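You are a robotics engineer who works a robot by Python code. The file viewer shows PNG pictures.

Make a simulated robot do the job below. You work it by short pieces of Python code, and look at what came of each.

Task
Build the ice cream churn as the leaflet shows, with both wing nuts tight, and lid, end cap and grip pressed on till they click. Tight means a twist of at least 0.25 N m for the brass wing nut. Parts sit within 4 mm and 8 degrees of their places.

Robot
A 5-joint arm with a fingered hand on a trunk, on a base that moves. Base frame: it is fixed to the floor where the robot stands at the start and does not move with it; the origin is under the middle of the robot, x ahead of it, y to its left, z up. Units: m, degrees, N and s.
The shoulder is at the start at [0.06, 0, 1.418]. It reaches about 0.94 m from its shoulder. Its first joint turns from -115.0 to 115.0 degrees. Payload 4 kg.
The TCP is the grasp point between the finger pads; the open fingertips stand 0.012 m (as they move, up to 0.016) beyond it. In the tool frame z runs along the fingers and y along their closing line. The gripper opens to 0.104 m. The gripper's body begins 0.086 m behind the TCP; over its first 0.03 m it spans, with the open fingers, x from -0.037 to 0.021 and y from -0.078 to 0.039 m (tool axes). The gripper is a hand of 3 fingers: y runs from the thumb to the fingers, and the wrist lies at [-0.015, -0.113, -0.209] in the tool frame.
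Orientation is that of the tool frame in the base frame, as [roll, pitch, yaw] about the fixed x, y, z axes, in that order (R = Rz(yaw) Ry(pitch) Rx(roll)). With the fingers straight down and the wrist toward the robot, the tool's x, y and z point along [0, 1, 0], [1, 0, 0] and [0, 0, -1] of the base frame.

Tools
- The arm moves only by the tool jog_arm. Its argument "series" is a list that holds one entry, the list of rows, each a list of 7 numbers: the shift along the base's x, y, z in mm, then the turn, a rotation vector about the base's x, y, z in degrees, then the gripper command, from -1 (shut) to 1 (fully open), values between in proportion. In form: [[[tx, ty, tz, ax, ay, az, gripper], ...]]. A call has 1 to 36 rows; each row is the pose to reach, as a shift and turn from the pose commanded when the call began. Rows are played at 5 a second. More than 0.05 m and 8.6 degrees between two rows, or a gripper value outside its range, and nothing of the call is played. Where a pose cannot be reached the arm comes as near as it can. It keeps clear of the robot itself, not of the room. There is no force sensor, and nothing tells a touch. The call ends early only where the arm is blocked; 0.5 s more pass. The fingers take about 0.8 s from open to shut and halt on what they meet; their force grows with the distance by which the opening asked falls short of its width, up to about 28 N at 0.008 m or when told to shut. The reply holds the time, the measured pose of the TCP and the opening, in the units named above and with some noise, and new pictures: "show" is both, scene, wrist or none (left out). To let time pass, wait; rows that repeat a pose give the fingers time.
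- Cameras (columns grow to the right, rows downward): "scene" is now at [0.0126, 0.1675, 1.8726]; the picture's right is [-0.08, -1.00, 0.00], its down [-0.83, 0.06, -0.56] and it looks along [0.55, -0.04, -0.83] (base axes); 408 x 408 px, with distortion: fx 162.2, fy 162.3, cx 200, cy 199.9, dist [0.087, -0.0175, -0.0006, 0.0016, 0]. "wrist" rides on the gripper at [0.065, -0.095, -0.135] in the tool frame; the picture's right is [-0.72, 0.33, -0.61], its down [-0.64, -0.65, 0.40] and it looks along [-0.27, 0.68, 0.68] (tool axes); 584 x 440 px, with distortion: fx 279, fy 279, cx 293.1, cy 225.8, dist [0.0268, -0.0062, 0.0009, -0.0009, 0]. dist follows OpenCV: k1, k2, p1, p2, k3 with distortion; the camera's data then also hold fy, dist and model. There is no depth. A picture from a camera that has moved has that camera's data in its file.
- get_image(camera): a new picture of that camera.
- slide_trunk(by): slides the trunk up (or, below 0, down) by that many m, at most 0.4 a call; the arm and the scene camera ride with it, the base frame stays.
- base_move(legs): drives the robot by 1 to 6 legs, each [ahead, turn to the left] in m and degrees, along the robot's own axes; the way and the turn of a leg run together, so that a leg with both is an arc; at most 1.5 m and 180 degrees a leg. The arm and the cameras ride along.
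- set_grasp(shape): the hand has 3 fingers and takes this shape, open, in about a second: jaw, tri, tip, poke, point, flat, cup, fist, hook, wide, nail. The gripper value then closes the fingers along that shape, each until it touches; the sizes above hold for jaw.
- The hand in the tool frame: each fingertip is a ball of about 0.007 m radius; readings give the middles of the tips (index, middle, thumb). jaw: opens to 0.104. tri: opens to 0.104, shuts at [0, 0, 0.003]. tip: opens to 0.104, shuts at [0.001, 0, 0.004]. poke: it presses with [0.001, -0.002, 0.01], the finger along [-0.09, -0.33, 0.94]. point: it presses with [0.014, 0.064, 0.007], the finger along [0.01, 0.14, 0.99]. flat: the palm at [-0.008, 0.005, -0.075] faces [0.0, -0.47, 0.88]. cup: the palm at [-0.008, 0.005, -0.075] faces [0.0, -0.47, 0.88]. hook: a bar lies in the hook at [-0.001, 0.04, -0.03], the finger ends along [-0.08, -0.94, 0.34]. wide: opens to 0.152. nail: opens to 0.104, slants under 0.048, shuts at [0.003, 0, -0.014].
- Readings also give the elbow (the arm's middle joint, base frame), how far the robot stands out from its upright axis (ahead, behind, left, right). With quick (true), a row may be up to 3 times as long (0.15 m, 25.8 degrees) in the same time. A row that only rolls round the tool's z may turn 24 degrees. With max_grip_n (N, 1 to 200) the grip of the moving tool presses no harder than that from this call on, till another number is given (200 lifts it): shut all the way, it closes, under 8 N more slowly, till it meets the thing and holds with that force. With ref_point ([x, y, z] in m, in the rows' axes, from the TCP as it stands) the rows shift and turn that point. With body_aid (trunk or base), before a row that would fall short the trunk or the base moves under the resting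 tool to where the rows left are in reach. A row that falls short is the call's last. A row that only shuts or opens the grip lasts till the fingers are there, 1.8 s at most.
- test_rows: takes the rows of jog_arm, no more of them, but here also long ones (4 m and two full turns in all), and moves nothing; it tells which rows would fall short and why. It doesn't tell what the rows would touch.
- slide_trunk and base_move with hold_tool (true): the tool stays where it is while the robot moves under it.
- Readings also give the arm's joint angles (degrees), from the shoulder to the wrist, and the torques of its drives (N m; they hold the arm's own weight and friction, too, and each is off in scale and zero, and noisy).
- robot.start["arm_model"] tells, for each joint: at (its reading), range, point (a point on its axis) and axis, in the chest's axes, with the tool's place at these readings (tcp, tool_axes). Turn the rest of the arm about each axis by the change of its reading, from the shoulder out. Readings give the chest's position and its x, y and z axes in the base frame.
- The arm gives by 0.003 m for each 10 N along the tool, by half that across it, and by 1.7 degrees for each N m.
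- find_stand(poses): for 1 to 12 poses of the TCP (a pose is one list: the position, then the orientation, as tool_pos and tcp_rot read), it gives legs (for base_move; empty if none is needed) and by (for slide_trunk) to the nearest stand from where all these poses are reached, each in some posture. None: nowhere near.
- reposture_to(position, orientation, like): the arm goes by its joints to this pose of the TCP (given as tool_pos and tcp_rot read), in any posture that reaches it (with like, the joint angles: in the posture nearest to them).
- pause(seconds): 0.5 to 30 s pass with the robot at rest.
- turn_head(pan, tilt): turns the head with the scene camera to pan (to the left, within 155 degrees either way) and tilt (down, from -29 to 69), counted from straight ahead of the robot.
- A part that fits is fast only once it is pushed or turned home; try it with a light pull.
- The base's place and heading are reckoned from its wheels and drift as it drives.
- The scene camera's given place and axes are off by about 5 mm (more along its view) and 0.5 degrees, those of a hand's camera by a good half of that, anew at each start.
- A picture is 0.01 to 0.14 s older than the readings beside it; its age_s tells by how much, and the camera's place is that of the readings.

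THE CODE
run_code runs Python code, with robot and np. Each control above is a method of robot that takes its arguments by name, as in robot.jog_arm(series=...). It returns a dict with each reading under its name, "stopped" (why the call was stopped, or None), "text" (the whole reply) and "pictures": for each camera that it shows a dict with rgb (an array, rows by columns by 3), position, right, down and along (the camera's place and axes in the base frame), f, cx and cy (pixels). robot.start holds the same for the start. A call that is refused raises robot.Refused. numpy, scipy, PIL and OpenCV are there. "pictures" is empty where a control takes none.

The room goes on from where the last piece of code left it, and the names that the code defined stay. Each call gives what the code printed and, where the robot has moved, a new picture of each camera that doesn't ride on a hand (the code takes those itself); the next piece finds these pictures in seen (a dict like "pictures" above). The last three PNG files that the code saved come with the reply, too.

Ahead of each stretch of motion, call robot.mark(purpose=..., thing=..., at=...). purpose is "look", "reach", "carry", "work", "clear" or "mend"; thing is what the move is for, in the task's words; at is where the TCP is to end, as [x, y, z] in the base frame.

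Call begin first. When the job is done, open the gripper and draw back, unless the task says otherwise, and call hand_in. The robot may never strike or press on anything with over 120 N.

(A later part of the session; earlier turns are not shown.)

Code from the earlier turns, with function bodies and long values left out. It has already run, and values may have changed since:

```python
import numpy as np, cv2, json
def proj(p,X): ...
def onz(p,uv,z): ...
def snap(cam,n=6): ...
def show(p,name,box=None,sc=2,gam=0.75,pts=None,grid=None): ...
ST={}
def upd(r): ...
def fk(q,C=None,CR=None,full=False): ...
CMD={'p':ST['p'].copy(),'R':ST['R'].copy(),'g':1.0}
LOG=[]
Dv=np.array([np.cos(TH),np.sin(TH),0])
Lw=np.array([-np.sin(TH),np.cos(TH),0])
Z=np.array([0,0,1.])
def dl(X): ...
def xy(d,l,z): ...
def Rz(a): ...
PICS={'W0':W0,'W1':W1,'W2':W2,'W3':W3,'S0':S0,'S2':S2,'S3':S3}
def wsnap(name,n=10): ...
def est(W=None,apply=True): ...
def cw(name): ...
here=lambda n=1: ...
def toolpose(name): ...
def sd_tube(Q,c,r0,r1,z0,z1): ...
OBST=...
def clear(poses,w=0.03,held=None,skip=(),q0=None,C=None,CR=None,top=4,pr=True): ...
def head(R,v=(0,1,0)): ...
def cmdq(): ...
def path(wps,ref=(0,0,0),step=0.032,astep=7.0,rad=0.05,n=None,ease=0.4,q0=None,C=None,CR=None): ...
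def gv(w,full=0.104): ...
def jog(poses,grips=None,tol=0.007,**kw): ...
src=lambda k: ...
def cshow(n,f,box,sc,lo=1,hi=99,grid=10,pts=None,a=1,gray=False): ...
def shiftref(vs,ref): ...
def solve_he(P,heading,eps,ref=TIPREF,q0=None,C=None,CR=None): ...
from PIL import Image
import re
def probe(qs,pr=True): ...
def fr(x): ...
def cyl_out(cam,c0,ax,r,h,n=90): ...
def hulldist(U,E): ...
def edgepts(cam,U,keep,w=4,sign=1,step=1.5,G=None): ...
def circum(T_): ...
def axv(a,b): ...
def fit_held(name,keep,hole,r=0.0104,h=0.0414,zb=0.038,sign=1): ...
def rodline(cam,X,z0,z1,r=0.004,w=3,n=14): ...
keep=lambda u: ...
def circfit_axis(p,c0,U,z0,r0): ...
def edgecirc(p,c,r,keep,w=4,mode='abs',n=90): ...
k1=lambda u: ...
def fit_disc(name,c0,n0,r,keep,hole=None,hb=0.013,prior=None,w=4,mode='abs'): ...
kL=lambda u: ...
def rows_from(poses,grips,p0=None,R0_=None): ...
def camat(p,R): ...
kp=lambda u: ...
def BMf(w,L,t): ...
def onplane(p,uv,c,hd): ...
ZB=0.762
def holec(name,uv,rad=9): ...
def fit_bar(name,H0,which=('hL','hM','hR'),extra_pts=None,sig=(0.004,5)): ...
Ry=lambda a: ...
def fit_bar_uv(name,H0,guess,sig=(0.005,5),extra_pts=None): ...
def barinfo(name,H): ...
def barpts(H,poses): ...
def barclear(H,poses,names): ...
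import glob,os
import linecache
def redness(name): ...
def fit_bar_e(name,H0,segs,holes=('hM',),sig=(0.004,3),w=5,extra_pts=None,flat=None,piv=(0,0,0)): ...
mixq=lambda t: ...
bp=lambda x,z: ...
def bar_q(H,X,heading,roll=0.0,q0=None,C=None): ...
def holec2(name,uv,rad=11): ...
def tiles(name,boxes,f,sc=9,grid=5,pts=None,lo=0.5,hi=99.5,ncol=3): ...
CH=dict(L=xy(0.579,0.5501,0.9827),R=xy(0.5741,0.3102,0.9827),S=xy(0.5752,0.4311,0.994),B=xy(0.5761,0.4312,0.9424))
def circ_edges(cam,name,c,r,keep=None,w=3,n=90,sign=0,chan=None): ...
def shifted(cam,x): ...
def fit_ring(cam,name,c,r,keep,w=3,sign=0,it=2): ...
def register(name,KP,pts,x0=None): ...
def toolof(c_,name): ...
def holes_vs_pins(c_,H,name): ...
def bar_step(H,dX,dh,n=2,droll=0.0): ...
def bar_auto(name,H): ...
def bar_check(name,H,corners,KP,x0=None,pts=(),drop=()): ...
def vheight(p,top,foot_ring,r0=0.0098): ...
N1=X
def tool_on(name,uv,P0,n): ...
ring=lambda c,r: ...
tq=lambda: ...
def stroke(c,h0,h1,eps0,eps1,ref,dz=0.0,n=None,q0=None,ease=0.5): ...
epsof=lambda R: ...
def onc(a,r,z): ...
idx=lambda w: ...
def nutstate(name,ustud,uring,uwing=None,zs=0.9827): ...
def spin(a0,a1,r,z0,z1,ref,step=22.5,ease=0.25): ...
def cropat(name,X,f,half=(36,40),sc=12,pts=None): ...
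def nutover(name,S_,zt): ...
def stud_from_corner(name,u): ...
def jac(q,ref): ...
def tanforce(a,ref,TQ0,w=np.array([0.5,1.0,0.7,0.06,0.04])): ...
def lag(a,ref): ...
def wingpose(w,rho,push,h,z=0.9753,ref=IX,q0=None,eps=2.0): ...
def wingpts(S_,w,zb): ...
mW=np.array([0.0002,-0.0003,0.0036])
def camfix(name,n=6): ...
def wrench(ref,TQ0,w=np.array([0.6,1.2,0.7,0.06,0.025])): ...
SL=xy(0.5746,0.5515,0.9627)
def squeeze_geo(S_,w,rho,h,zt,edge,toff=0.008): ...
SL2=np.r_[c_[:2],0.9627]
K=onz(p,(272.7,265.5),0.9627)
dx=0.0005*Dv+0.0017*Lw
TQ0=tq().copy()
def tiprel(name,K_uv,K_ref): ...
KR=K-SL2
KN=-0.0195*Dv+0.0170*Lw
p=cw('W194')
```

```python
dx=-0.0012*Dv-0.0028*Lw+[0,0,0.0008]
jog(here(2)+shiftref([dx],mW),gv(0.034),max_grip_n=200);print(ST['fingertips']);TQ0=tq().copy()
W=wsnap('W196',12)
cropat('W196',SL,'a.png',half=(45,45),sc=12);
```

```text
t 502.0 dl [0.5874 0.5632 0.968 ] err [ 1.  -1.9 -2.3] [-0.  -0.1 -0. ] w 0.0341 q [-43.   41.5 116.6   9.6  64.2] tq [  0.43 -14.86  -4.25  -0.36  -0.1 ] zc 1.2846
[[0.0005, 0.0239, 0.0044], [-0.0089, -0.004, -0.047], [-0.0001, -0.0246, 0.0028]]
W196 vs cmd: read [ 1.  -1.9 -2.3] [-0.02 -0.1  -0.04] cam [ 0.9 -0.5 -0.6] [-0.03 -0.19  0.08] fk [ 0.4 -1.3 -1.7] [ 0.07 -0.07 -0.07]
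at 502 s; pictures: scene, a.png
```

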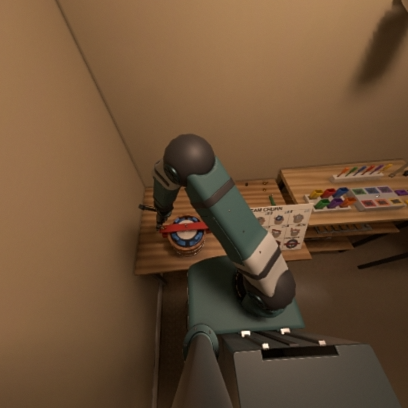

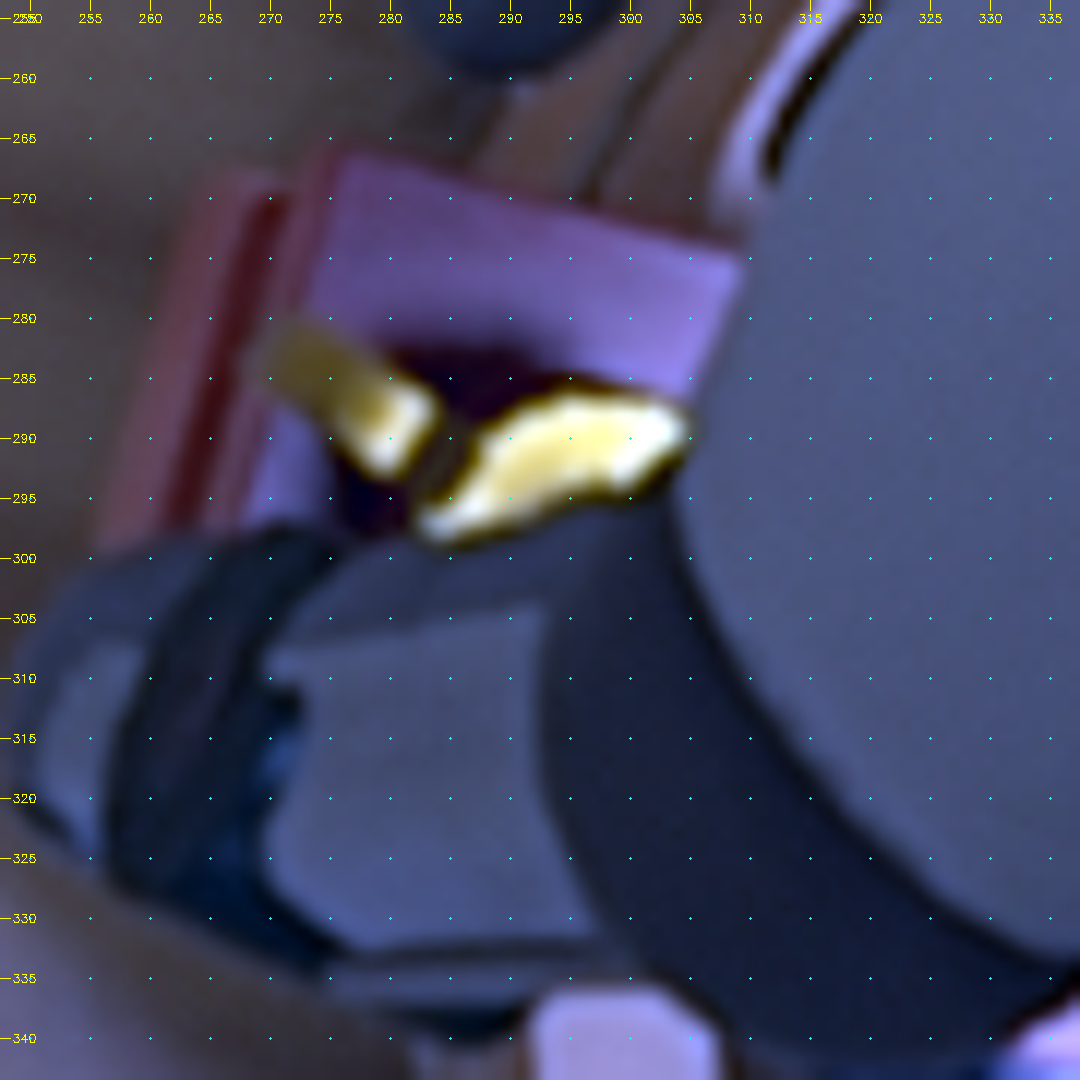

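```python
tiprel('W196',(275.5,265.7),KR)
jog(here(1),-1.0,max_grip_n=200);print(ST['fingertips']);wrench(mW,TQ0)
W=wsnap('W197',4)
jog(here(3),[-1.0,gv(0.034),gv(0.034)]);print(ST['fingertips']);wrench(mW,TQ0)
W=wsnap('W198',12)
a=cropat('W197',SL,'t1.png',half=(45,48),sc=9);b=cropat('W198',SL,'t1.png',half=(45,48),sc=9);os.remove('t1.png');Image.fromarray(np.hstack([a,b])).save('a.png')
```

```text
stud [0.5748 0.5527 0.9627] index [30.2, 8.6, -8.7] thumb [-9.6, 18.2, 17.3]
t 507.3 dl [0.5886 0.5636 0.9696] err [ 2.3 -1.8 -0.7] [ 0.3 -0.9  0.1] w 0.0152 q [-42.7  41.4 117.    8.4  63.7] tq [  5.86 -13.27  -1.8    0.42  -0.14] zc 1.2862
[[0.001, 0.0108, 0.0038], [-0.008, -0.0016, -0.059], [0.0008, -0.0148, 0.0019]]
   F [ 4.2 -9.3 -1.5] twist 0.128 (roll only -0.041)
W197 vs cmd: read [ 2.3 -1.8 -0.7] [ 0.25 -0.91  0.06] cam [ 2.4 -1.8 -0.5] [ 0.15 -0.95  0.29] fk [ 3.6 -2.2 -0.1] [ 0.31 -0.93  0.12]
t 509.2 dl [0.5865 0.5632 0.9697] err [ 0.1 -1.7 -0.6] [ 0.1 -0.2  0.1] w 0.0373 q [-43.   41.4 116.8   9.5  64.2] tq [  0.4  -14.7   -4.29  -0.32  -0.08] zc 1.2853
[[-0.0003, 0.0253, 0.0028], [-0.0086, -0.0044, -0.0469], [-0.0005, -0.0245, 0.0031]]
   F [-0.2 -0.  -0. ] twist 0.027 (roll only 0.020)
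W198 vs cmd: read [ 0.1 -1.7 -0.6] [ 0.06 -0.16  0.06] cam [-0.3 -1.5 -1. ] [ 0.01 -0.17  0.07] fk [ 0.4 -1.9 -0.9] [ 0.06 -0.07 -0.07]
at 509 s; pictures: scene, a.png
```

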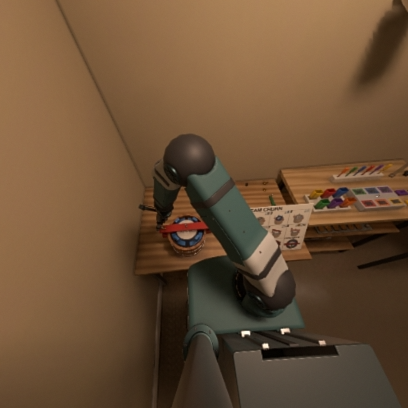

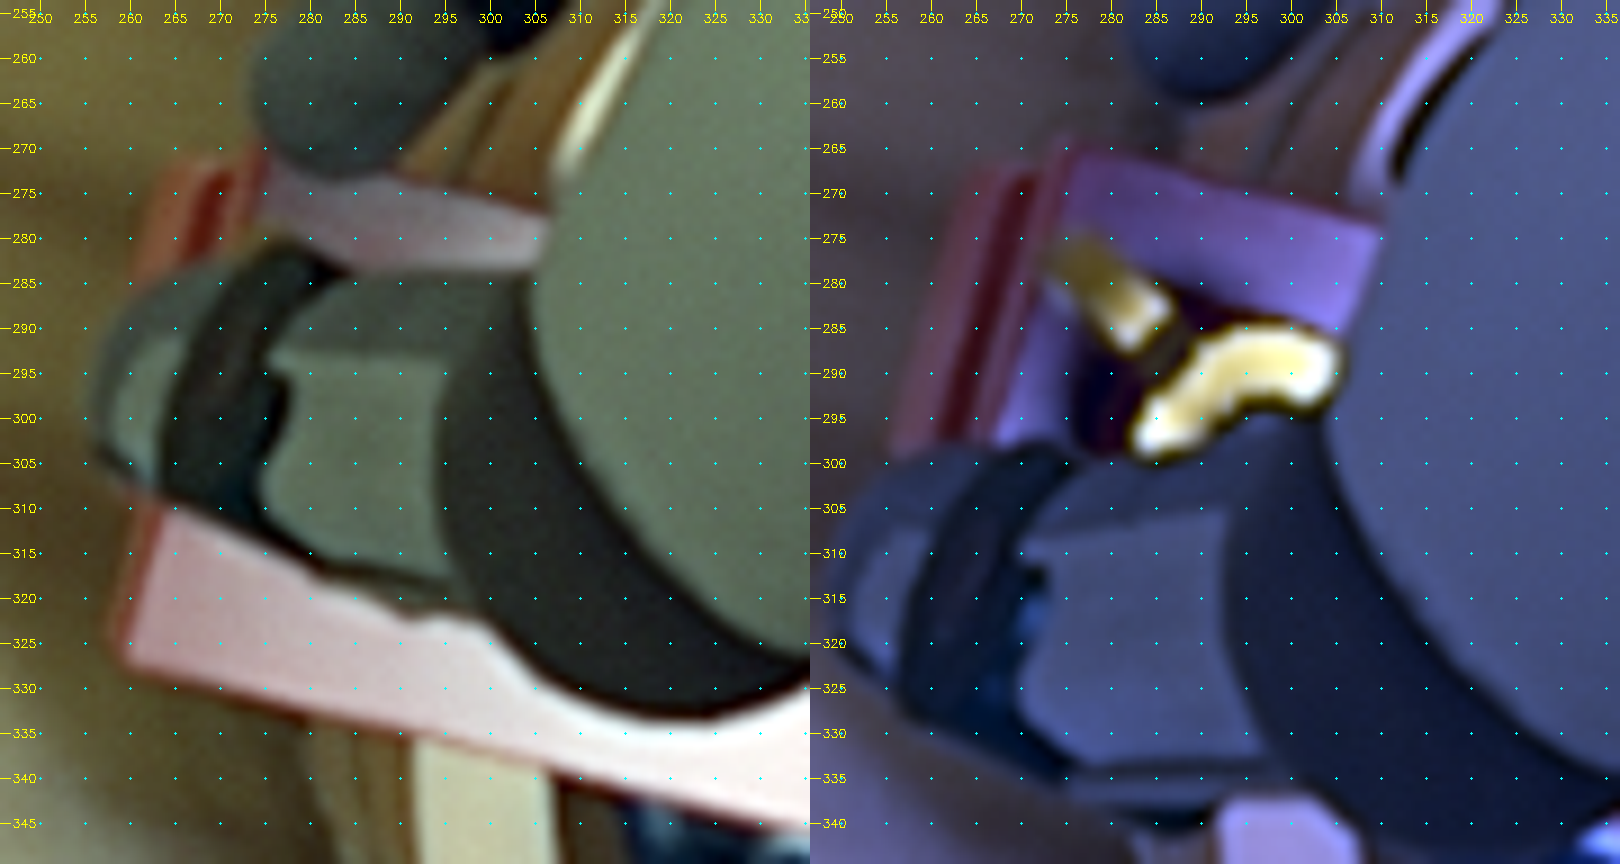

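```python
def seen_in(X,maxd=0.8,top=9):
    o=[]
    for n,p_ in PICS.items():
        try: p=cw(n)
        except Exception: continue
        v=X-p['position']
        if v@p['along']<0.05: continue
        u=proj(p,X);h,w=p['rgb'].shape[:2]
        if 15<u[0]<w-15 and 15<u[1]<h-15 and np.linalg.norm(v)<maxd and (v@p['along'])/np.linalg.norm(v)>0.55:
            if n.startswith('W') and u[0]>300 and u[1]>160 and u[1]<160+ (u[0]-300)*1.2+170: continue
            o.append((round(np.linalg.norm(v)/p['f']*1e3,2),n,u.round().tolist()))
    return sorted(o)[:top]
for nm,X in dict(nut2=xy(0.969,-0.172,0.772),collar=xy(0.911,-0.149,0.77),crank=xy(0.80,-0.169,0.775),cap=xy(0.969,-0.0315,0.775)).items(): print(nm,seen_in(X,1.5))
print(dl(ST['C']),dl(ST['C']+ST['CR']@[0.06,0,0]),head(ST['CR'],(1,0,0)))
S_=snap('scene',6);PICS['S20']=S_;show(S_,'b.png',(100,160,340,330),sc=6)
```

```text
nut2 [(np.float64(1.39), 'W5', [286.0, 204.0]), (np.float64(1.41), 'W78', [369.0, 126.0]), (np.float64(1.44), 'W79', [364.0, 136.0]), (np.float64(1.64), 'W4', [254.0, 229.0]), (np.float64(1.77), 'W6', [237.0, 242.0]), (np.float64(2.08), 'W3', [214.0, 240.0]), (np.float64(2.64), 'W7', [281.0, 269.0]), (np.float64(2.65), 'W1', [254.0, 284.0]), (np.float64(2.71), 'W2', [180.0, 270.0])]
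collar [(np.float64(1.26), 'W5', [273.0, 239.0]), (np.float64(1.52), 'W4', [240.0, 261.0]), (np.float64(1.66), 'W6', [222.0, 273.0]), (np.float64(1.92), 'W59', [308.0, 353.0]), (np.float64(1.98), 'W3', [201.0, 266.0]), (np.float64(2.45), 'W1', [242.0, 280.0]), (np.float64(2.52), 'W7', [270.0, 287.0]), (np.float64(2.63), 'W2', [167.0, 293.0]), (np.float64(7.73), 'S3', [267.0, 183.0])]
crank [(np.float64(1.17), 'W5', [295.0, 333.0]), (np.float64(1.45), 'W4', [254.0, 342.0]), (np.float64(1.6), 'W6', [234.0, 349.0]), (np.float64(1.9), 'W3', [210.0, 329.0]), (np.float64(2.15), 'W1', [213.0, 303.0]), (np.float64(2.42), 'W7', [272.0, 336.0]), (np.float64(2.57), 'W2', [172.0, 344.0]), (np.float64(7.41), 'S3', [276.0, 195.0]), (np.float64(8.37), 'S2', [266.0, 210.0])]
cap [(np.float64(1.11), 'W78', [273.0, 141.0]), (np.float64(1.14), 'W79', [271.0, 152.0]), (np.float64(1.19), 'W5', [184.0, 167.0]), (np.float64(1.4), 'W14', [307.0, 383.0]), (np.float64(1.46), 'W4', [162.0, 204.0]), (np.float64(1.53), 'W13', [280.0, 383.0]), (np.float64(1.61), 'W6', [149.0, 222.0]), (np.float64(1.68), 'W60', [299.0, 234.0]), (np.float64(1.76), 'W59', [279.0, 284.0])]
[0.2047 0.2237 1.2853] [0.2647 0.2226 1.2853] -1.0747150635862914
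at 509 s; pictures: b.png
```

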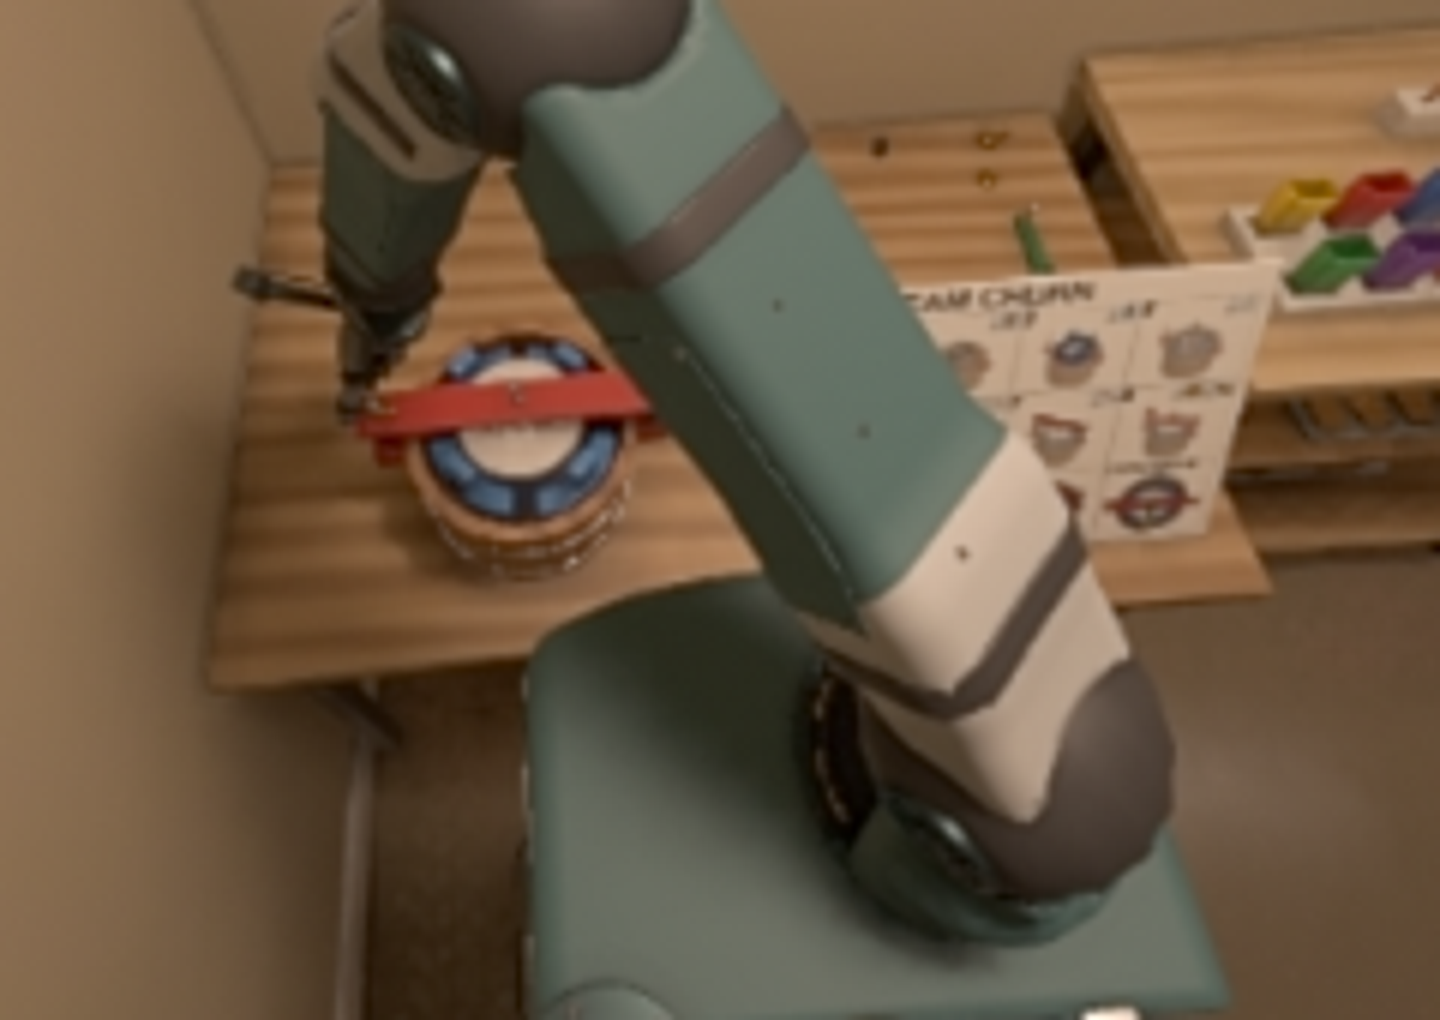

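```python
cshow('W5','a.png',(160,145,340,385),6,lo=0.3,hi=99.7,grid=10)
T=[cropat(n,X,'t1.png',half=(28,24),sc=12) for n,X in(('W78',xy(0.969,-0.172,0.772)),('W79',xy(0.969,-0.0315,0.775)),('W14',xy(0.969,-0.0315,0.775)),('W5',xy(0.911,-0.149,0.77)))];os.remove('t1.png')
Image.fromarray(np.vstack([np.hstack(T[:2]),np.hstack(T[2:])])).save('b.png')
print([n for n in PICS if not n.startswith('W')],[ (n,dl(PICS[n]['position']).round(2).tolist()) for n in PICS if n.startswith('S')])
show(PICS['S0'] if 'S0' in PICS else PICS['S1'],'c.png',sc=3,gam=0.6)
```

```text
['S0', 'S2', 'S3', 'S30', 'S20'] [('S0', [-0.03, 0.17, 1.87]), ('S2', [0.22, 0.39, 1.87]), ('S3', [0.22, 0.39, 1.67]), ('S30', [0.22, 0.39, 1.9]), ('S20', [0.22, 0.39, 1.74])]
at 509 s; pictures: a.png, b.png, c.png
```

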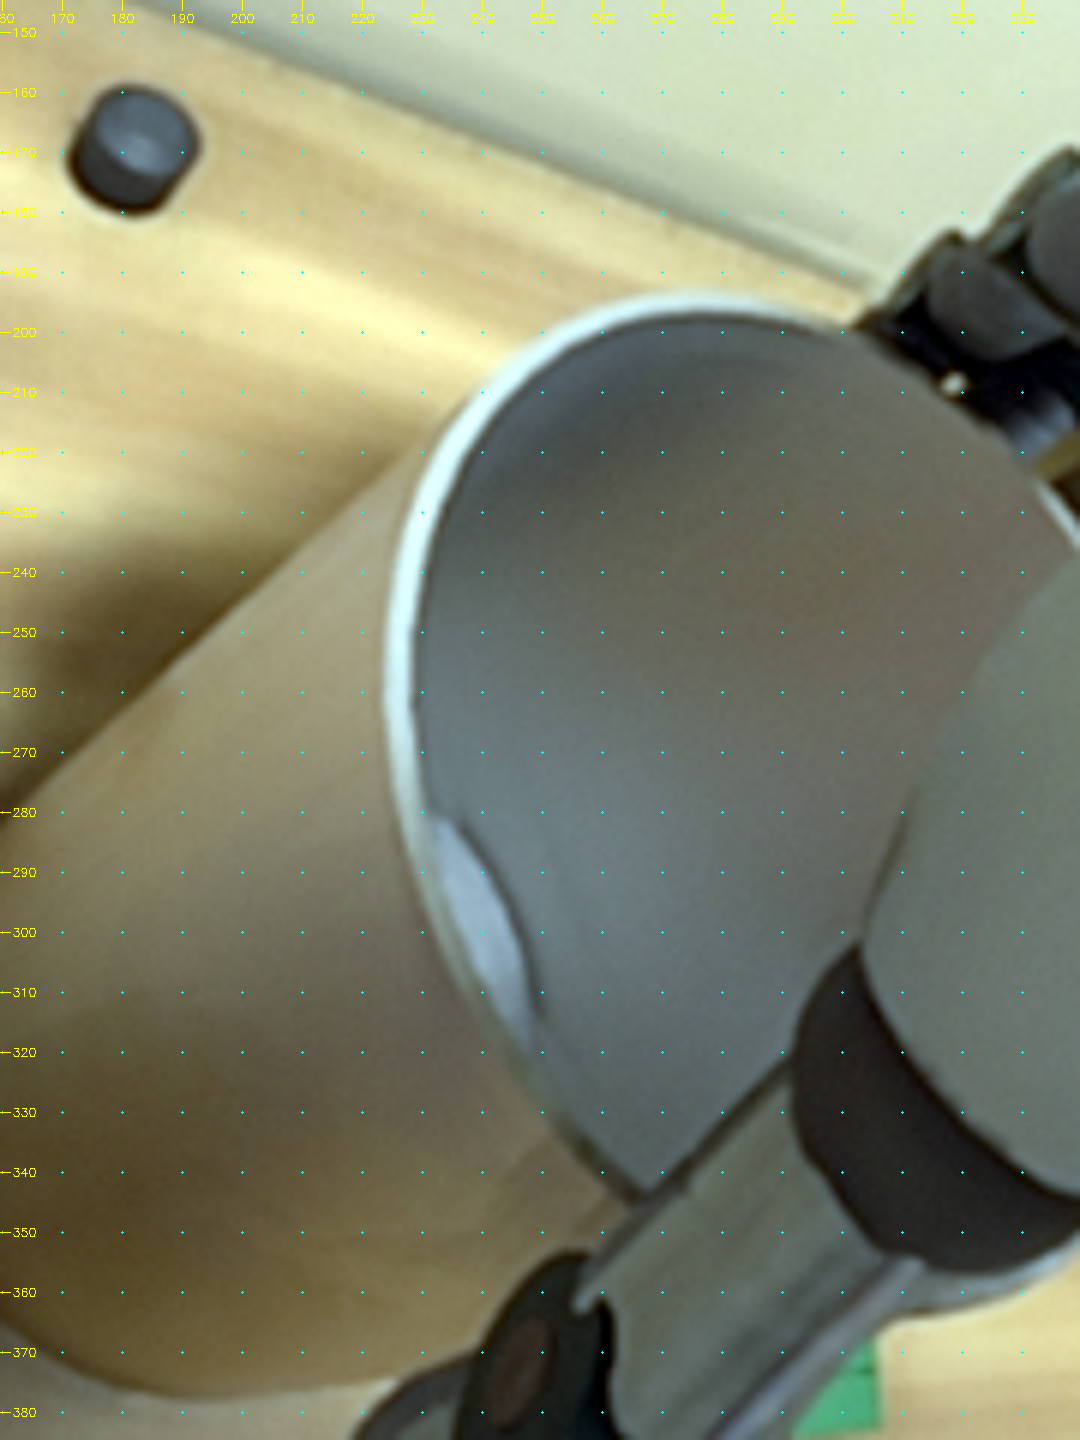

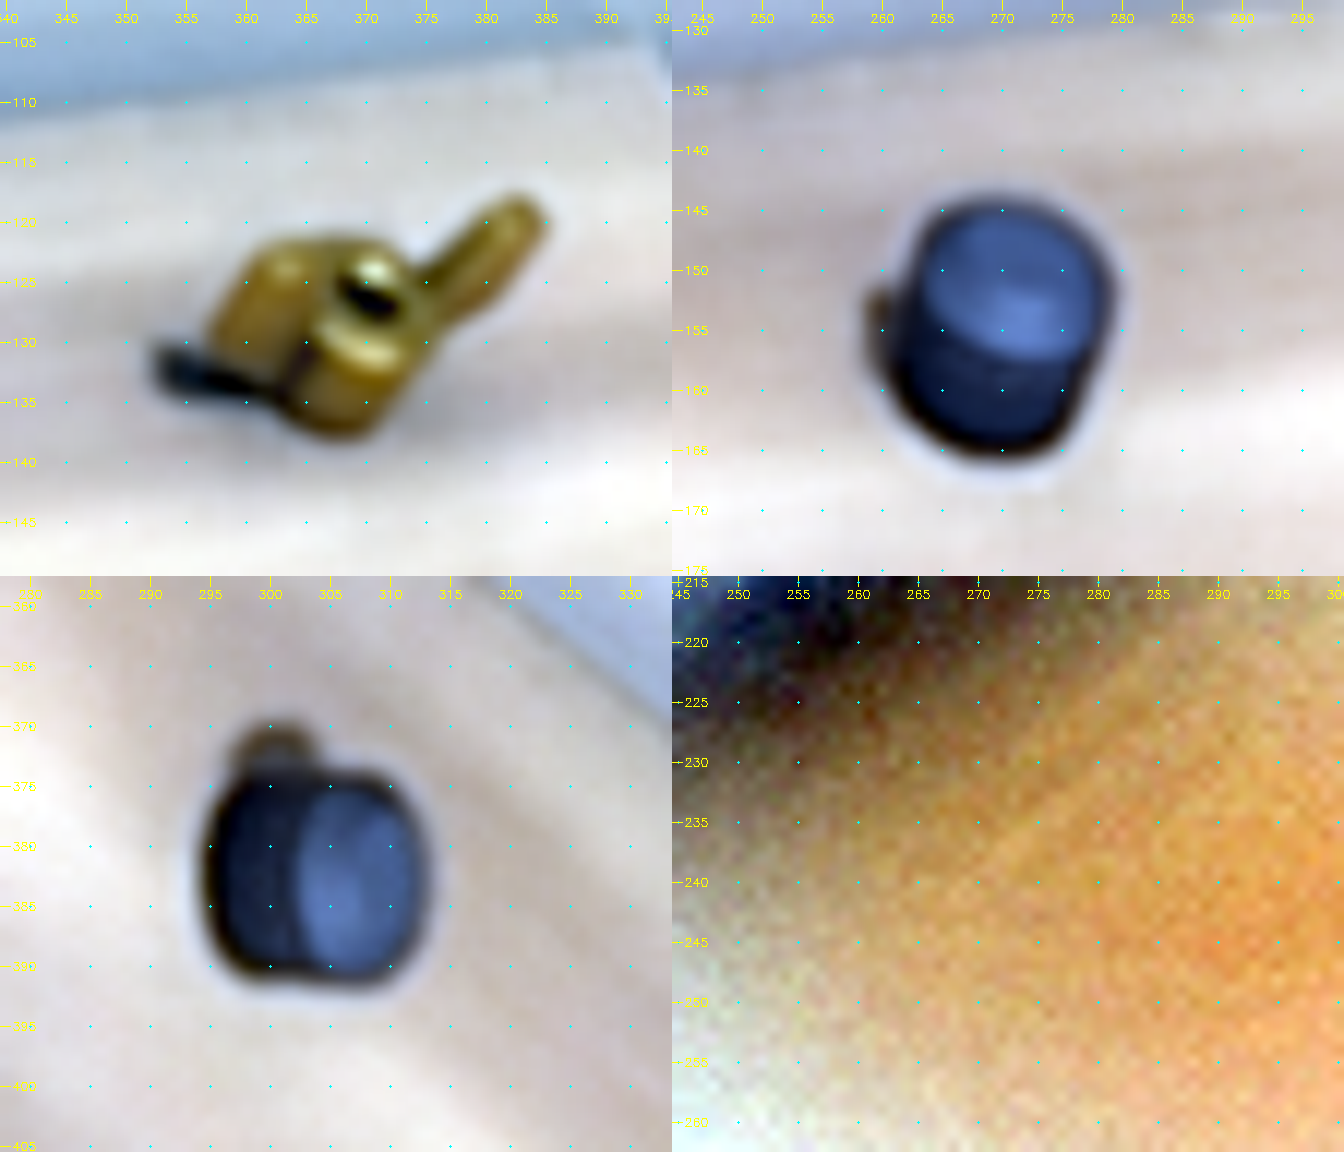

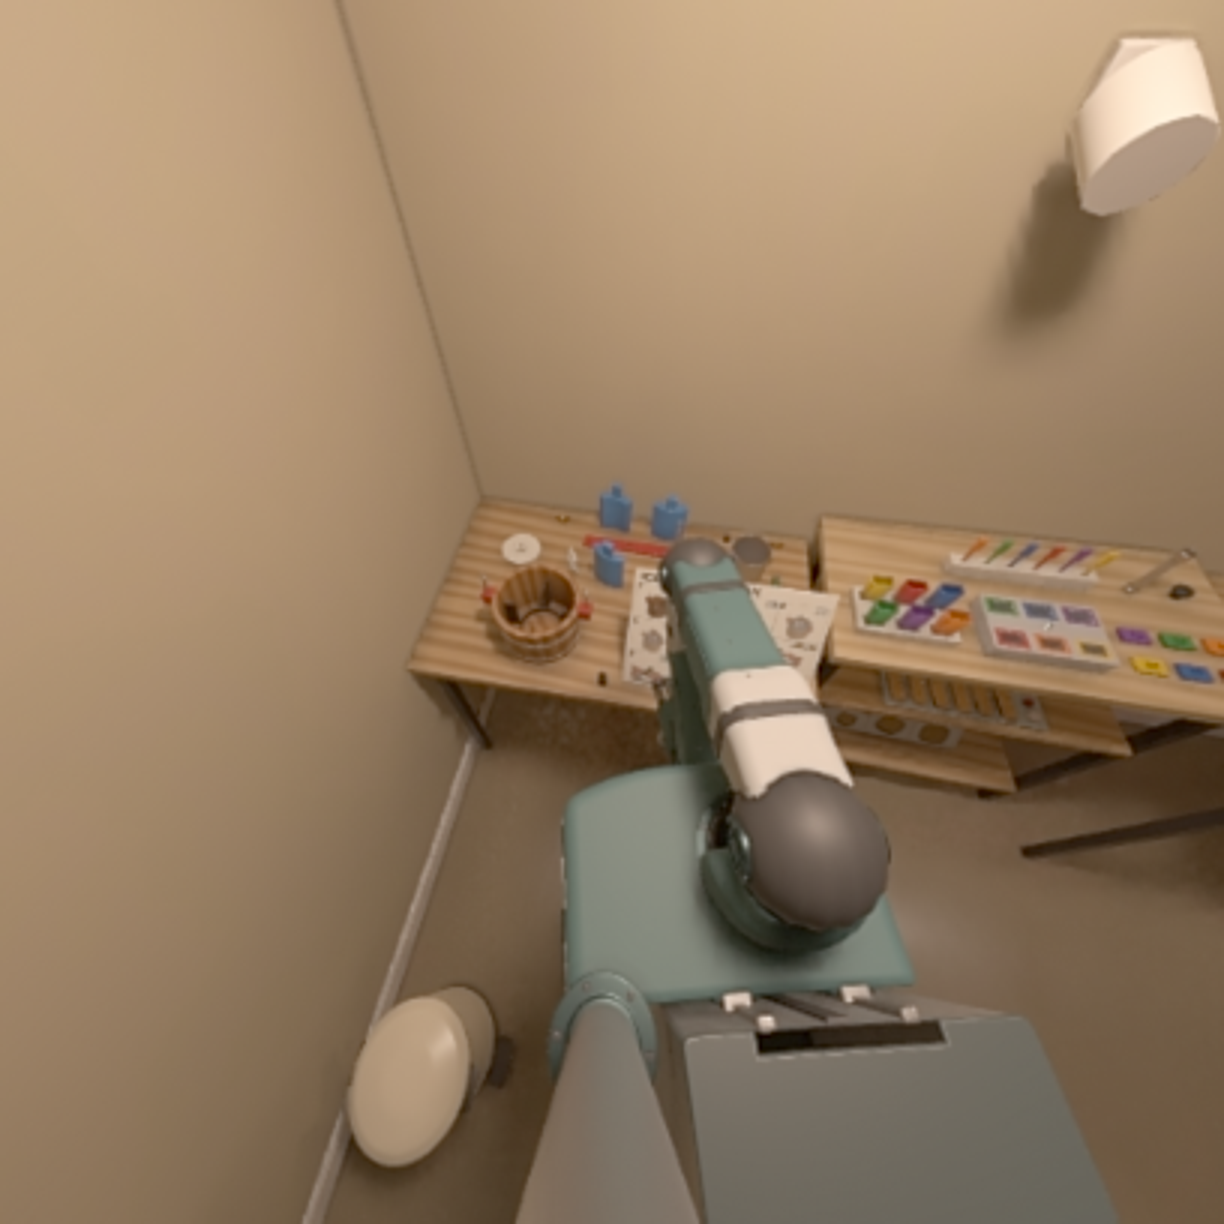

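```python
ks=[k for k in linecache.cache if k.startswith('code')];ks.sort(key=lambda k:int(k[4:]))
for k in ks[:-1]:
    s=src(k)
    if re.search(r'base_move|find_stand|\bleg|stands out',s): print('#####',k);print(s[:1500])
print(robot.start['text'][:1800])
print(sorted(set(re.search(r'stands out: (\[.*?\])',t).group(1) for t in LOG if 'stands out' in t))[:8])
```

```text
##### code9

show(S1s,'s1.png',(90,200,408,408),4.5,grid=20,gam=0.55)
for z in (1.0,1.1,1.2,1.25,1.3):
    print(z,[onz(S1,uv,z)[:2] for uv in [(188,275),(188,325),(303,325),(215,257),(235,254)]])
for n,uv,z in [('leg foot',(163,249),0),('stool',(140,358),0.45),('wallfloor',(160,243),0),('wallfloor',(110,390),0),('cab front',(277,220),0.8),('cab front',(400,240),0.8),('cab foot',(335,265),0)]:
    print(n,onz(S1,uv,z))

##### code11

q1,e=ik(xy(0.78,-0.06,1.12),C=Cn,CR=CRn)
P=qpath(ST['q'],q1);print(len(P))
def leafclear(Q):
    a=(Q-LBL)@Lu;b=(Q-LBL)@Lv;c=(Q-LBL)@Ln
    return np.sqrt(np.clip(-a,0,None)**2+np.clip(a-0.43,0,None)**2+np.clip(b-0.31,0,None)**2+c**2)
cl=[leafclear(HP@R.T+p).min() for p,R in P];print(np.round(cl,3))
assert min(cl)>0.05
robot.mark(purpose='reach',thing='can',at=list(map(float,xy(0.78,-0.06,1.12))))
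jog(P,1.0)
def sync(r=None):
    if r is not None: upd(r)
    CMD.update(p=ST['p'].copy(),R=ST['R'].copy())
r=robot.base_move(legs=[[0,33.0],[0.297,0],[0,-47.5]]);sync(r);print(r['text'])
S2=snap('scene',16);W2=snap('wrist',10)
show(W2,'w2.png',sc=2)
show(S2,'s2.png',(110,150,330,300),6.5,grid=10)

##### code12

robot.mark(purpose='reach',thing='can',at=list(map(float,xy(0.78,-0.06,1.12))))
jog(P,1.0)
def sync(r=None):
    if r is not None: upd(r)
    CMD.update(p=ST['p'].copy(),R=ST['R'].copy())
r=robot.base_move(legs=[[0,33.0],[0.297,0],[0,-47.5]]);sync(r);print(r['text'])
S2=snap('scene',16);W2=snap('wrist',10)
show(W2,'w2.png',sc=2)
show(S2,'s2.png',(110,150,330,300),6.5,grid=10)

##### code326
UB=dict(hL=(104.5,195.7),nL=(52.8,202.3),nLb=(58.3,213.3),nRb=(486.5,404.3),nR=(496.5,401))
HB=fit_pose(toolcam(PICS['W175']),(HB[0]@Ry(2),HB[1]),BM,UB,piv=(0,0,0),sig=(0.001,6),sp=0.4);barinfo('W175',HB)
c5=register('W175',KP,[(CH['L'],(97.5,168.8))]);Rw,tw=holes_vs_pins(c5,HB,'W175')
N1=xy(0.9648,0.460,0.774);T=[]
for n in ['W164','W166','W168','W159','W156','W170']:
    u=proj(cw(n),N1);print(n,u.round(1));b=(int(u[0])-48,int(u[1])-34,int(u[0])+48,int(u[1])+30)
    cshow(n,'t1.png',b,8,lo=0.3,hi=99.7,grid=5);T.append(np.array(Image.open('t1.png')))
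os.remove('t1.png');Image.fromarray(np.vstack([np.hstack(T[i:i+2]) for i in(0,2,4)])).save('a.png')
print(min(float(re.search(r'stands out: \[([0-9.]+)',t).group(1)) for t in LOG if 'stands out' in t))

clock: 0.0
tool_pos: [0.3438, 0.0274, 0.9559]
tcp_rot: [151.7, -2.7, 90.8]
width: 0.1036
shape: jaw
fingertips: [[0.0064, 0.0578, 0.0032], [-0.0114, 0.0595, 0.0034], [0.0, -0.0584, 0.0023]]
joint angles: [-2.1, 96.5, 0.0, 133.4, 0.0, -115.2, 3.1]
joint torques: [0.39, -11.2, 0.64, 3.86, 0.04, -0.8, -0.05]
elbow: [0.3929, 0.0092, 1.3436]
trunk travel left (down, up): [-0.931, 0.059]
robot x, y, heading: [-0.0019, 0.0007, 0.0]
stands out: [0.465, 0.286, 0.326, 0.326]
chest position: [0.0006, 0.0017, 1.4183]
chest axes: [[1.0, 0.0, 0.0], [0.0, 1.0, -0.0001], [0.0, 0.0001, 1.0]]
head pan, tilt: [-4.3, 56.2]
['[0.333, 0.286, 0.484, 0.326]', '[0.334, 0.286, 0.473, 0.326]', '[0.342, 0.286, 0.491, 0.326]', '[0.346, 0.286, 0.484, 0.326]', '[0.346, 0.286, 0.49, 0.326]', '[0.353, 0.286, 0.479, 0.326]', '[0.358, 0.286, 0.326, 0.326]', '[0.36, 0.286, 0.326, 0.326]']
at 509 s; pictures: none, as the robot has not moved
```

```python
p=PICS['S20'];Cc=ST['C'];B_=np.array([np.r_[Cc[:2],z]+ST['CR']@[x,0.326,0] for z in(0.0,0.2) for x in np.arange(-0.3,0.35,0.1)])
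show(p,'a.png',(130,230,260,400),sc=7,gam=0.5,pts=proj(p,B_),grid=20)
p=PICS['S0'];show(p,'b.png',(230,160,350,290),sc=9,gam=0.5,grid=10,pts=proj(cw('S0'),np.array([xy(0.46,-0.2,z) for z in np.arange(0,0.76,0.1)])))
for u in((188,275),(188,325),(215,257),(235,254)): print(((onz(PICS['S20'],u,Cc[2]-0.2)-Cc)@ST['CR']).round(3))
print(OBST['cabinet'](np.array([[0.6,-0.2,0.5],[0.3,-0.4,0.5]])))
print(robot.find_stand(poses=[[*map(float,xy(0.969,-0.172,0.774)),180,0,90-14.5-25]]))
```

```text
[ 0.123  0.203 -0.2  ]
[-0.016  0.208 -0.2  ]
[ 0.178  0.096 -0.2  ]
[ 0.184  0.017 -0.2  ]
[0.08 0.28]
{'stopped': None, 'text': 'legs: [[0.0, -45.0], [0.1061, 0.0], [0.0, 15.0]]\nby: -0.2', 'legs': [[0.0, -45.0], [0.1061, 0.0], [0.0, 15.0]], 'by': -0.2, 'pictures': {}}
at 509 s; pictures: scene, a.png, b.png
```

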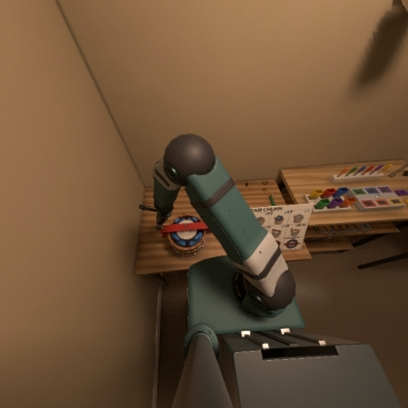

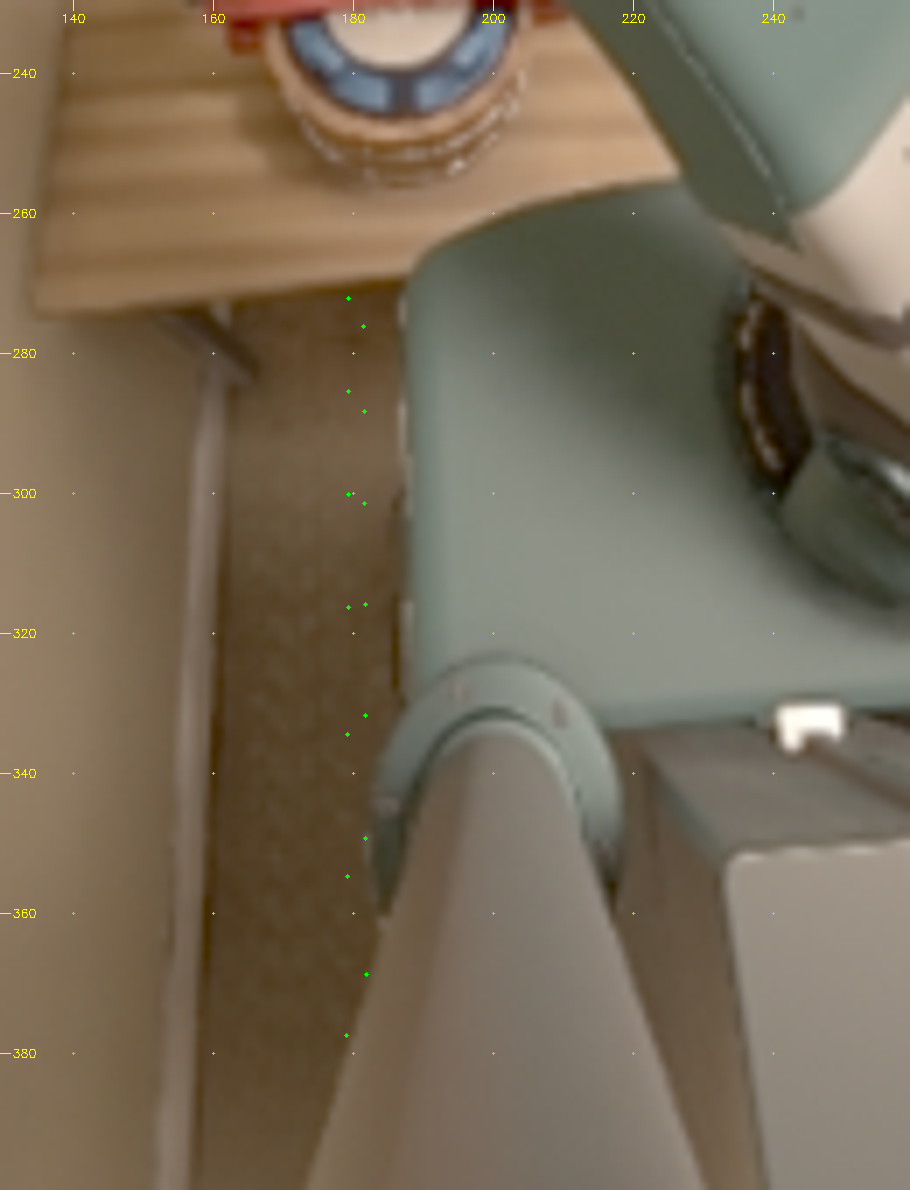

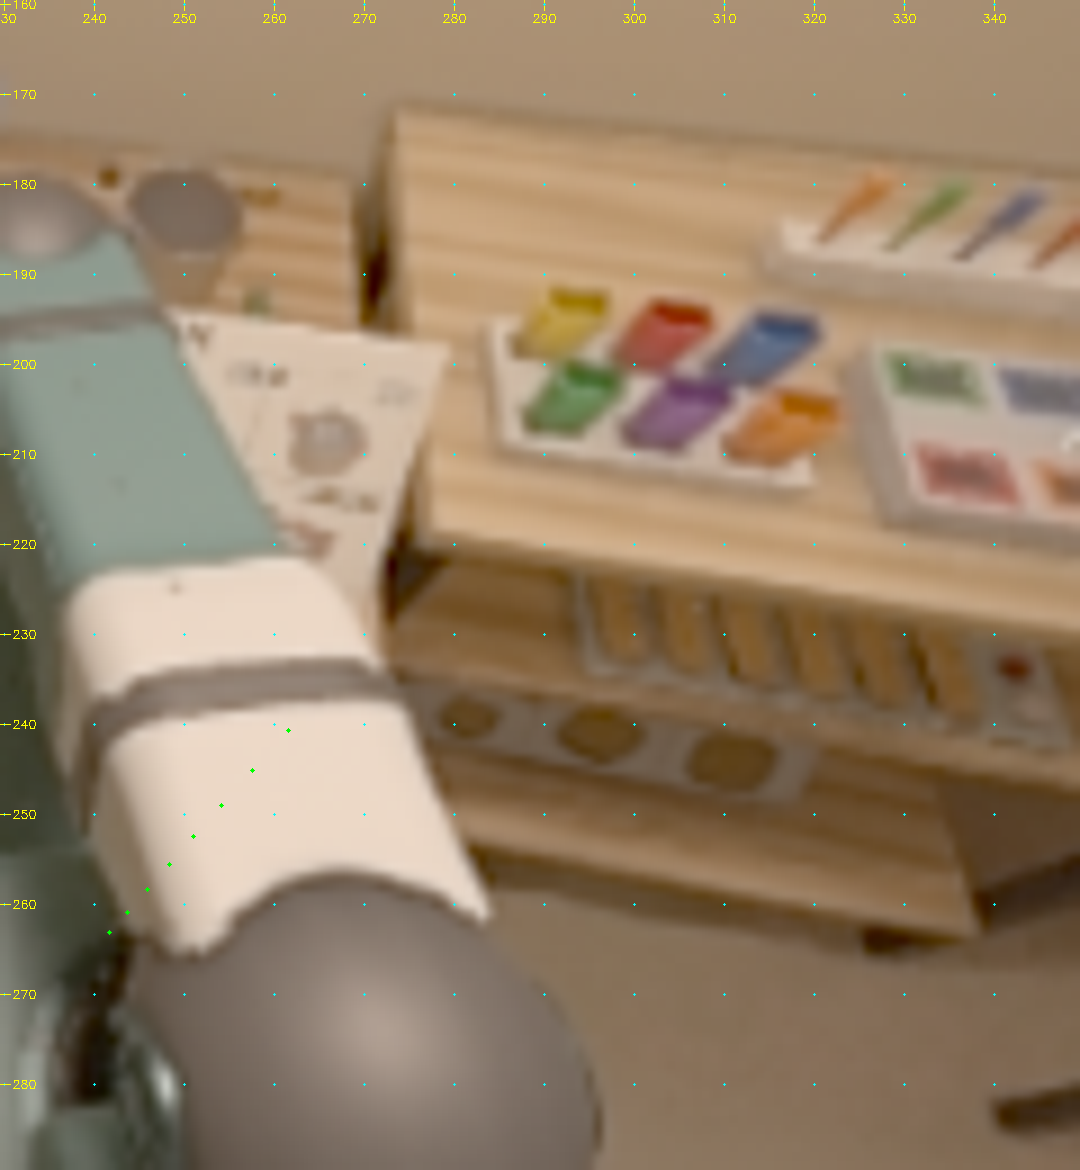

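```python
p=cw('W78');A=onz(p,(363.5,123.3),0.7805);B=onz(p,(382,120),0.7805);v=dl(A)-dl(B);print('nut2 wings',np.degrees(np.arctan2(v[1],v[0])),np.hypot(*v[:2]),dl(onz(p,(370.2,126.3),0.7733)))
print('bin',dl(onz(cw('S0'),(137,360),0.4)),dl(onz(cw('S0'),(153,343),0.05)))
def station(d,l,h,z): return xy(d,l,z),np.c_[Dv,Lw,Z]@Rz(h)
def probe_rel(qs):
    return probe(qs)
OBST['nutL']=lambda Q:sd_tube(Q,[0.5745,0.5515],0,0.021,0.962,0.982)
cand=(0.235,0.148,-20)
for nm,X,h,zs in(('nut2',xy(0.969,-0.172,0.77),-25,(1.20,1.22,1.24,1.26)),('collar',xy(0.911,-0.149,0.77),-24,(1.24,1.28,1.32)),('cap',xy(0.969,-0.0315,0.772),-13,(1.24,1.28)),('studR',xy(0.573,0.312,0.975),33,(1.36,1.40,1.44)),('studR hi',xy(0.573,0.312,1.02),33,(1.40,1.44,1.47)),('shaft',xy(0.574,0.432,1.02),47,(1.28,1.34,1.40)),('pin',xy(0.50,0.432,1.08),55,(1.40,1.47))):
    for z in zs:
        C,CR=station(*cand,z);az=np.degrees(np.arctan2(*(dl(X-C-CR@[0.06,0,0])[1::-1])))
        q=solve_he(X,h,0,mW,q0=[cand[2]-az,70,90,-10,0],C=C,CR=CR);print(nm,z,q.round(0),round(solve_he.e,2),probe([[q[0],45,95,0,q[4]],q]) if solve_he.e<0.1 else '',end=' ');clear([fk(q,C,CR)],0.028,q0=q,C=C,CR=CR,skip=('table','bridge','studR','shaft','spacerR'),top=2)
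```

```text
nut2 wings 90.76153782172557 0.03254820161196232 [ 0.9675 -0.1728  0.7733]
bin [-0.3275  0.5287  0.4   ] [-0.2897  0.5235  0.05  ]
nut2 1.2 [ 5. 84. 48. 10. -0.] 0.0 OK clear: [('wall', 3, 0, [0.003, 0.04, -0.035]), ('leaflet', 63, 0, 'arm')]
nut2 1.22 [ 5. 88. 44. 11. -0.] 0.0 OK clear: [('wall', 3, 0, [0.003, 0.04, -0.035]), ('leaflet', 62, 0, 'arm')]
nut2 1.24 [ 5. 92. 40. 11. -0.] 0.0 OK clear: [('wall', 3, 0, [0.003, 0.04, -0.035]), ('leaflet', 59, 0, 'arm')]
nut2 1.26 [ 5. 97. 34. 13. -0.] 0.0 OK clear: [('wall', 3, 0, [0.003, 0.04, -0.035]), ('leaflet', 53, 0, 'arm')]
collar 1.24 [ 5. 80. 67. -4. -2.] 0.0 OK clear: [('wall', 61, 0, [0.003, 0.04, -0.035]), ('leaflet', 65, 0, 'arm')]
collar 1.28 [ 5. 87. 60. -4. -2.] 0.0 OK clear: [('wall', 61, 0, [0.003, 0.04, -0.035]), ('leaflet', 65, 0, 'arm')]
collar 1.32 [ 5. 95. 51. -3. -2.] 0.0 OK clear: [('wall', 61, 0, [0.003, 0.04, -0.035]), ('leaflet', 62, 0, 'arm')]
cap 1.24 [-6. 83. 61. -0. -2.] 0.0 OK clear: [('wall', 1, 0, [0.003, 0.04, -0.035]), ('leaflet', 92, 0, 'arm')]
cap 1.28 [-6. 89. 53. -0. -2.] 0.0 OK clear: [('wall', 1, 0, [0.003, 0.04, -0.035]), ('leaflet', 90, 0, 'arm')]
studR 1.36 [-51.  52. 145. -54.  -3.] 0.0 fail row 31/31 q=[-51.  52. 145. -54.  -3.] wrist-chest [ 0.204  0.17  -0.172] the arm would meet the robot's body clear: [('lid', 51, 0, [0.001, 0.027, -0.01]), ('pack2', 58, 0, [0.001, 0.027, -0.01])]
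studR 1.4 [-51.  61. 140. -58.  -3.] 0.0 OK clear: [('lid', 51, 0, [0.001, 0.027, -0.01]), ('pack2', 58, 0, [0.001, 0.027, -0.01])]
studR 1.44 [-51.  69. 135. -60.  -3.] 0.0 OK clear: [('lid', 51, 0, [0.001, 0.027, -0.01]), ('pack2', 58, 0, [0.001, 0.027, -0.01])]
studR hi 1.4 [-51.  51. 145. -53.  -3.] 0.0 fail row 31/31 q=[-51.  51. 145. -53.  -3.] wrist-chest [ 0.204  0.17  -0.167] the arm would meet the robot's body clear: [('lid', 83, 0, [0.001, 0.027, -0.01]), ('pack2', 95, 0, [0.001, 0.027, -0.01])]
studR hi 1.44 [-51.  60. 141. -57.  -3.] 0.0 OK clear: [('lid', 83, 0, [0.001, 0.027, -0.01]), ('pack2', 95, 0, [0.001, 0.027, -0.01])]
studR hi 1.47 [-51.  66. 137. -60.  -3.] 0.0 OK clear: [('lid', 83, 0, [0.001, 0.027, -0.01]), ('pack2', 95, 0, [0.001, 0.027, -0.01])]
shaft 1.28 [-65.  26. 140. -23.  -2.] 0.0 OK clear: [('spacerL', 79, 0, [0.001, 0.027, -0.01]), ('lid', 83, 0, [0.001, 0.027, -0.01])]
shaft 1.34 [-65.  38. 138. -33.  -2.] 0.0 OK clear: [('spacerL', 79, 0, [0.001, 0.027, -0.01]), ('lid', 83, 0, [0.001, 0.027, -0.01])]
shaft 1.4 [-65.  50. 133. -40.  -2.] 0.0 OK clear: [('spacerL', 79, 0, [0.001, 0.027, -0.01]), ('lid', 83, 0, [0.001, 0.027, -0.01])]
pin 1.4 [-73.  37. 146. -39.  -2.] 0.0 OK clear: [('spacerL', 131, 0, [0.001, 0.027, -0.01]), ('nutL', 137, 0, [0.001, 0.027, -0.01])]
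pin 1.47 [-73.  52. 139. -49.  -2.] 0.0 fail row 29/29 q=[-73.  52. 139. -49.  -2.] wrist-chest [ 0.138  0.243 -0.177] the arm would meet the robot's body clear: [('spacerL', 131, 0, [0.001, 0.027, -0.01]), ('nutL', 137, 0, [0.001, 0.027, -0.01])]
at 509 s; pictures: scene
```

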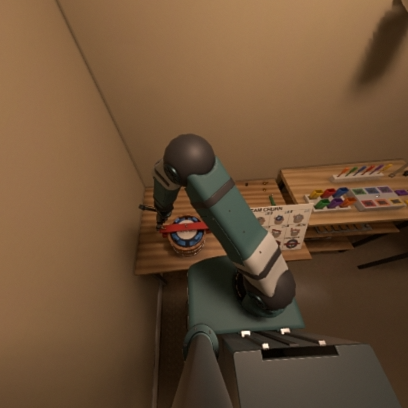

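```python
c=CMD['p']+CMD['R']@mW;q0=cmdq()
robot.mark(purpose='clear',thing='brass wing nut',at=[float(v) for v in xy(0.66,0.50,1.10)])
P=path([c+[0,0,0.04],(xy(0.66,0.50,1.10),33,8)],ref=mW,rad=0.025,ease=0.6,astep=7.5);print(len(P));clear(P[2:],0.034)
jog(P,gv(0.034))
W=wsnap('W199',10)
robot.mark(purpose='reach',thing='brass wing nut',at=[float(v) for v in xy(0.9675,-0.1728,0.774)])
r=robot.base_move(legs=[[-0.035,-62],[0.11,0],[0,48]]);upd(r);LOG.append(r['text']);print(r['text']);est()
print(dl(ST['C']),dl(ST['C']+ST['CR']@[0.06,0,0]),head(ST['CR'],(1,0,0)))
W=wsnap('W200',10)
T=[]
for n in('W199','W200'): show(PICS[n],'t1.png',sc=1.5,gam=0.7,pts=proj(cw(n),np.array([N1,xy(0.7818,0.1768,0.817),xy(1.008,0.74,ZB),SL+[0,0,0.02],CH['S'],CH['R']])));T.append(np.array(Image.open('t1.png')))
os.remove('t1.png');Image.fromarray(np.hstack(T)).save('a.png')
```

```text
10
clear: [('nutL', 42, 0, [0.001, 0.03, -0.01]), ('studL', 52, 0, [0.001, 0.03, -0.01]), ('bridge', 57, 0, [0.001, 0.03, -0.01]), ('spacerL', 58, 0, [0.001, 0.03, -0.01])]
t 511.7 dl [0.6607 0.498  1.1036] err [-0.5 -1.8  0.1] [ 0.2 -0.1 -0.3] w 0.0373 q [-33.6  20.2 125.8   0.8   8.2] tq [ -0.21 -10.95  -5.72  -0.59  -0.03] zc 1.2853
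W199 vs cmd: read [-0.5 -1.8  0.1] [ 0.19 -0.12 -0.26] cam [ 0.  -1.6 -0.9] [ 0.16 -0.15 -0.18] fk [ 0.3 -1.1 -0.6] [ 0.17 -0.16 -0.31]
clock: 517.9
tool_pos: [0.7898, 0.1105, 1.1044]
tcp_rot: [-175.8, -4.3, 88.0]
width: 0.0373
shape: tip
fingertips: [[-0.0004, 0.0238, 0.0026], [-0.0086, -0.0044, -0.0469], [-0.0005, -0.0245, 0.0031]]
joint angles: [-33.7, 20.3, 0.0, 125.7, 0.0, 1.0, 7.9]
joint torques: [0.4, -11.43, 0.72, -5.63, 0.0, -0.6, -0.06]
elbow: [0.4622, 0.0655, 1.5917]
trunk travel left (down, up): [-0.799, 0.191]
robot x, y, heading: [0.2549, 0.0852, -28.8]
stands out: [0.507, 0.286, 0.326, 0.326]
chest position: [0.2557, 0.0836, 1.2861]
chest axes: [[0.8742, -0.4855, 0.0], [0.4855, 0.8742, -0.0001], [0.0001, 0.0001, 1.0]]
head pan, tilt: [-4.3, 56.2]
[0.2266 0.145  1.2861] [0.2847 0.1299 1.2861] -14.54625624436077
W200 vs cmd: read [ 0.2 -0.6  0.4] [ 0.02  0.04 -0.06] cam [ 0.7 -0.4  0. ] [-0.02 -0.09  0.08] fk [-1.9  2.1 -0.9] [ 0.01  0.1  -0.03]
at 518 s; pictures: scene, a.png
```

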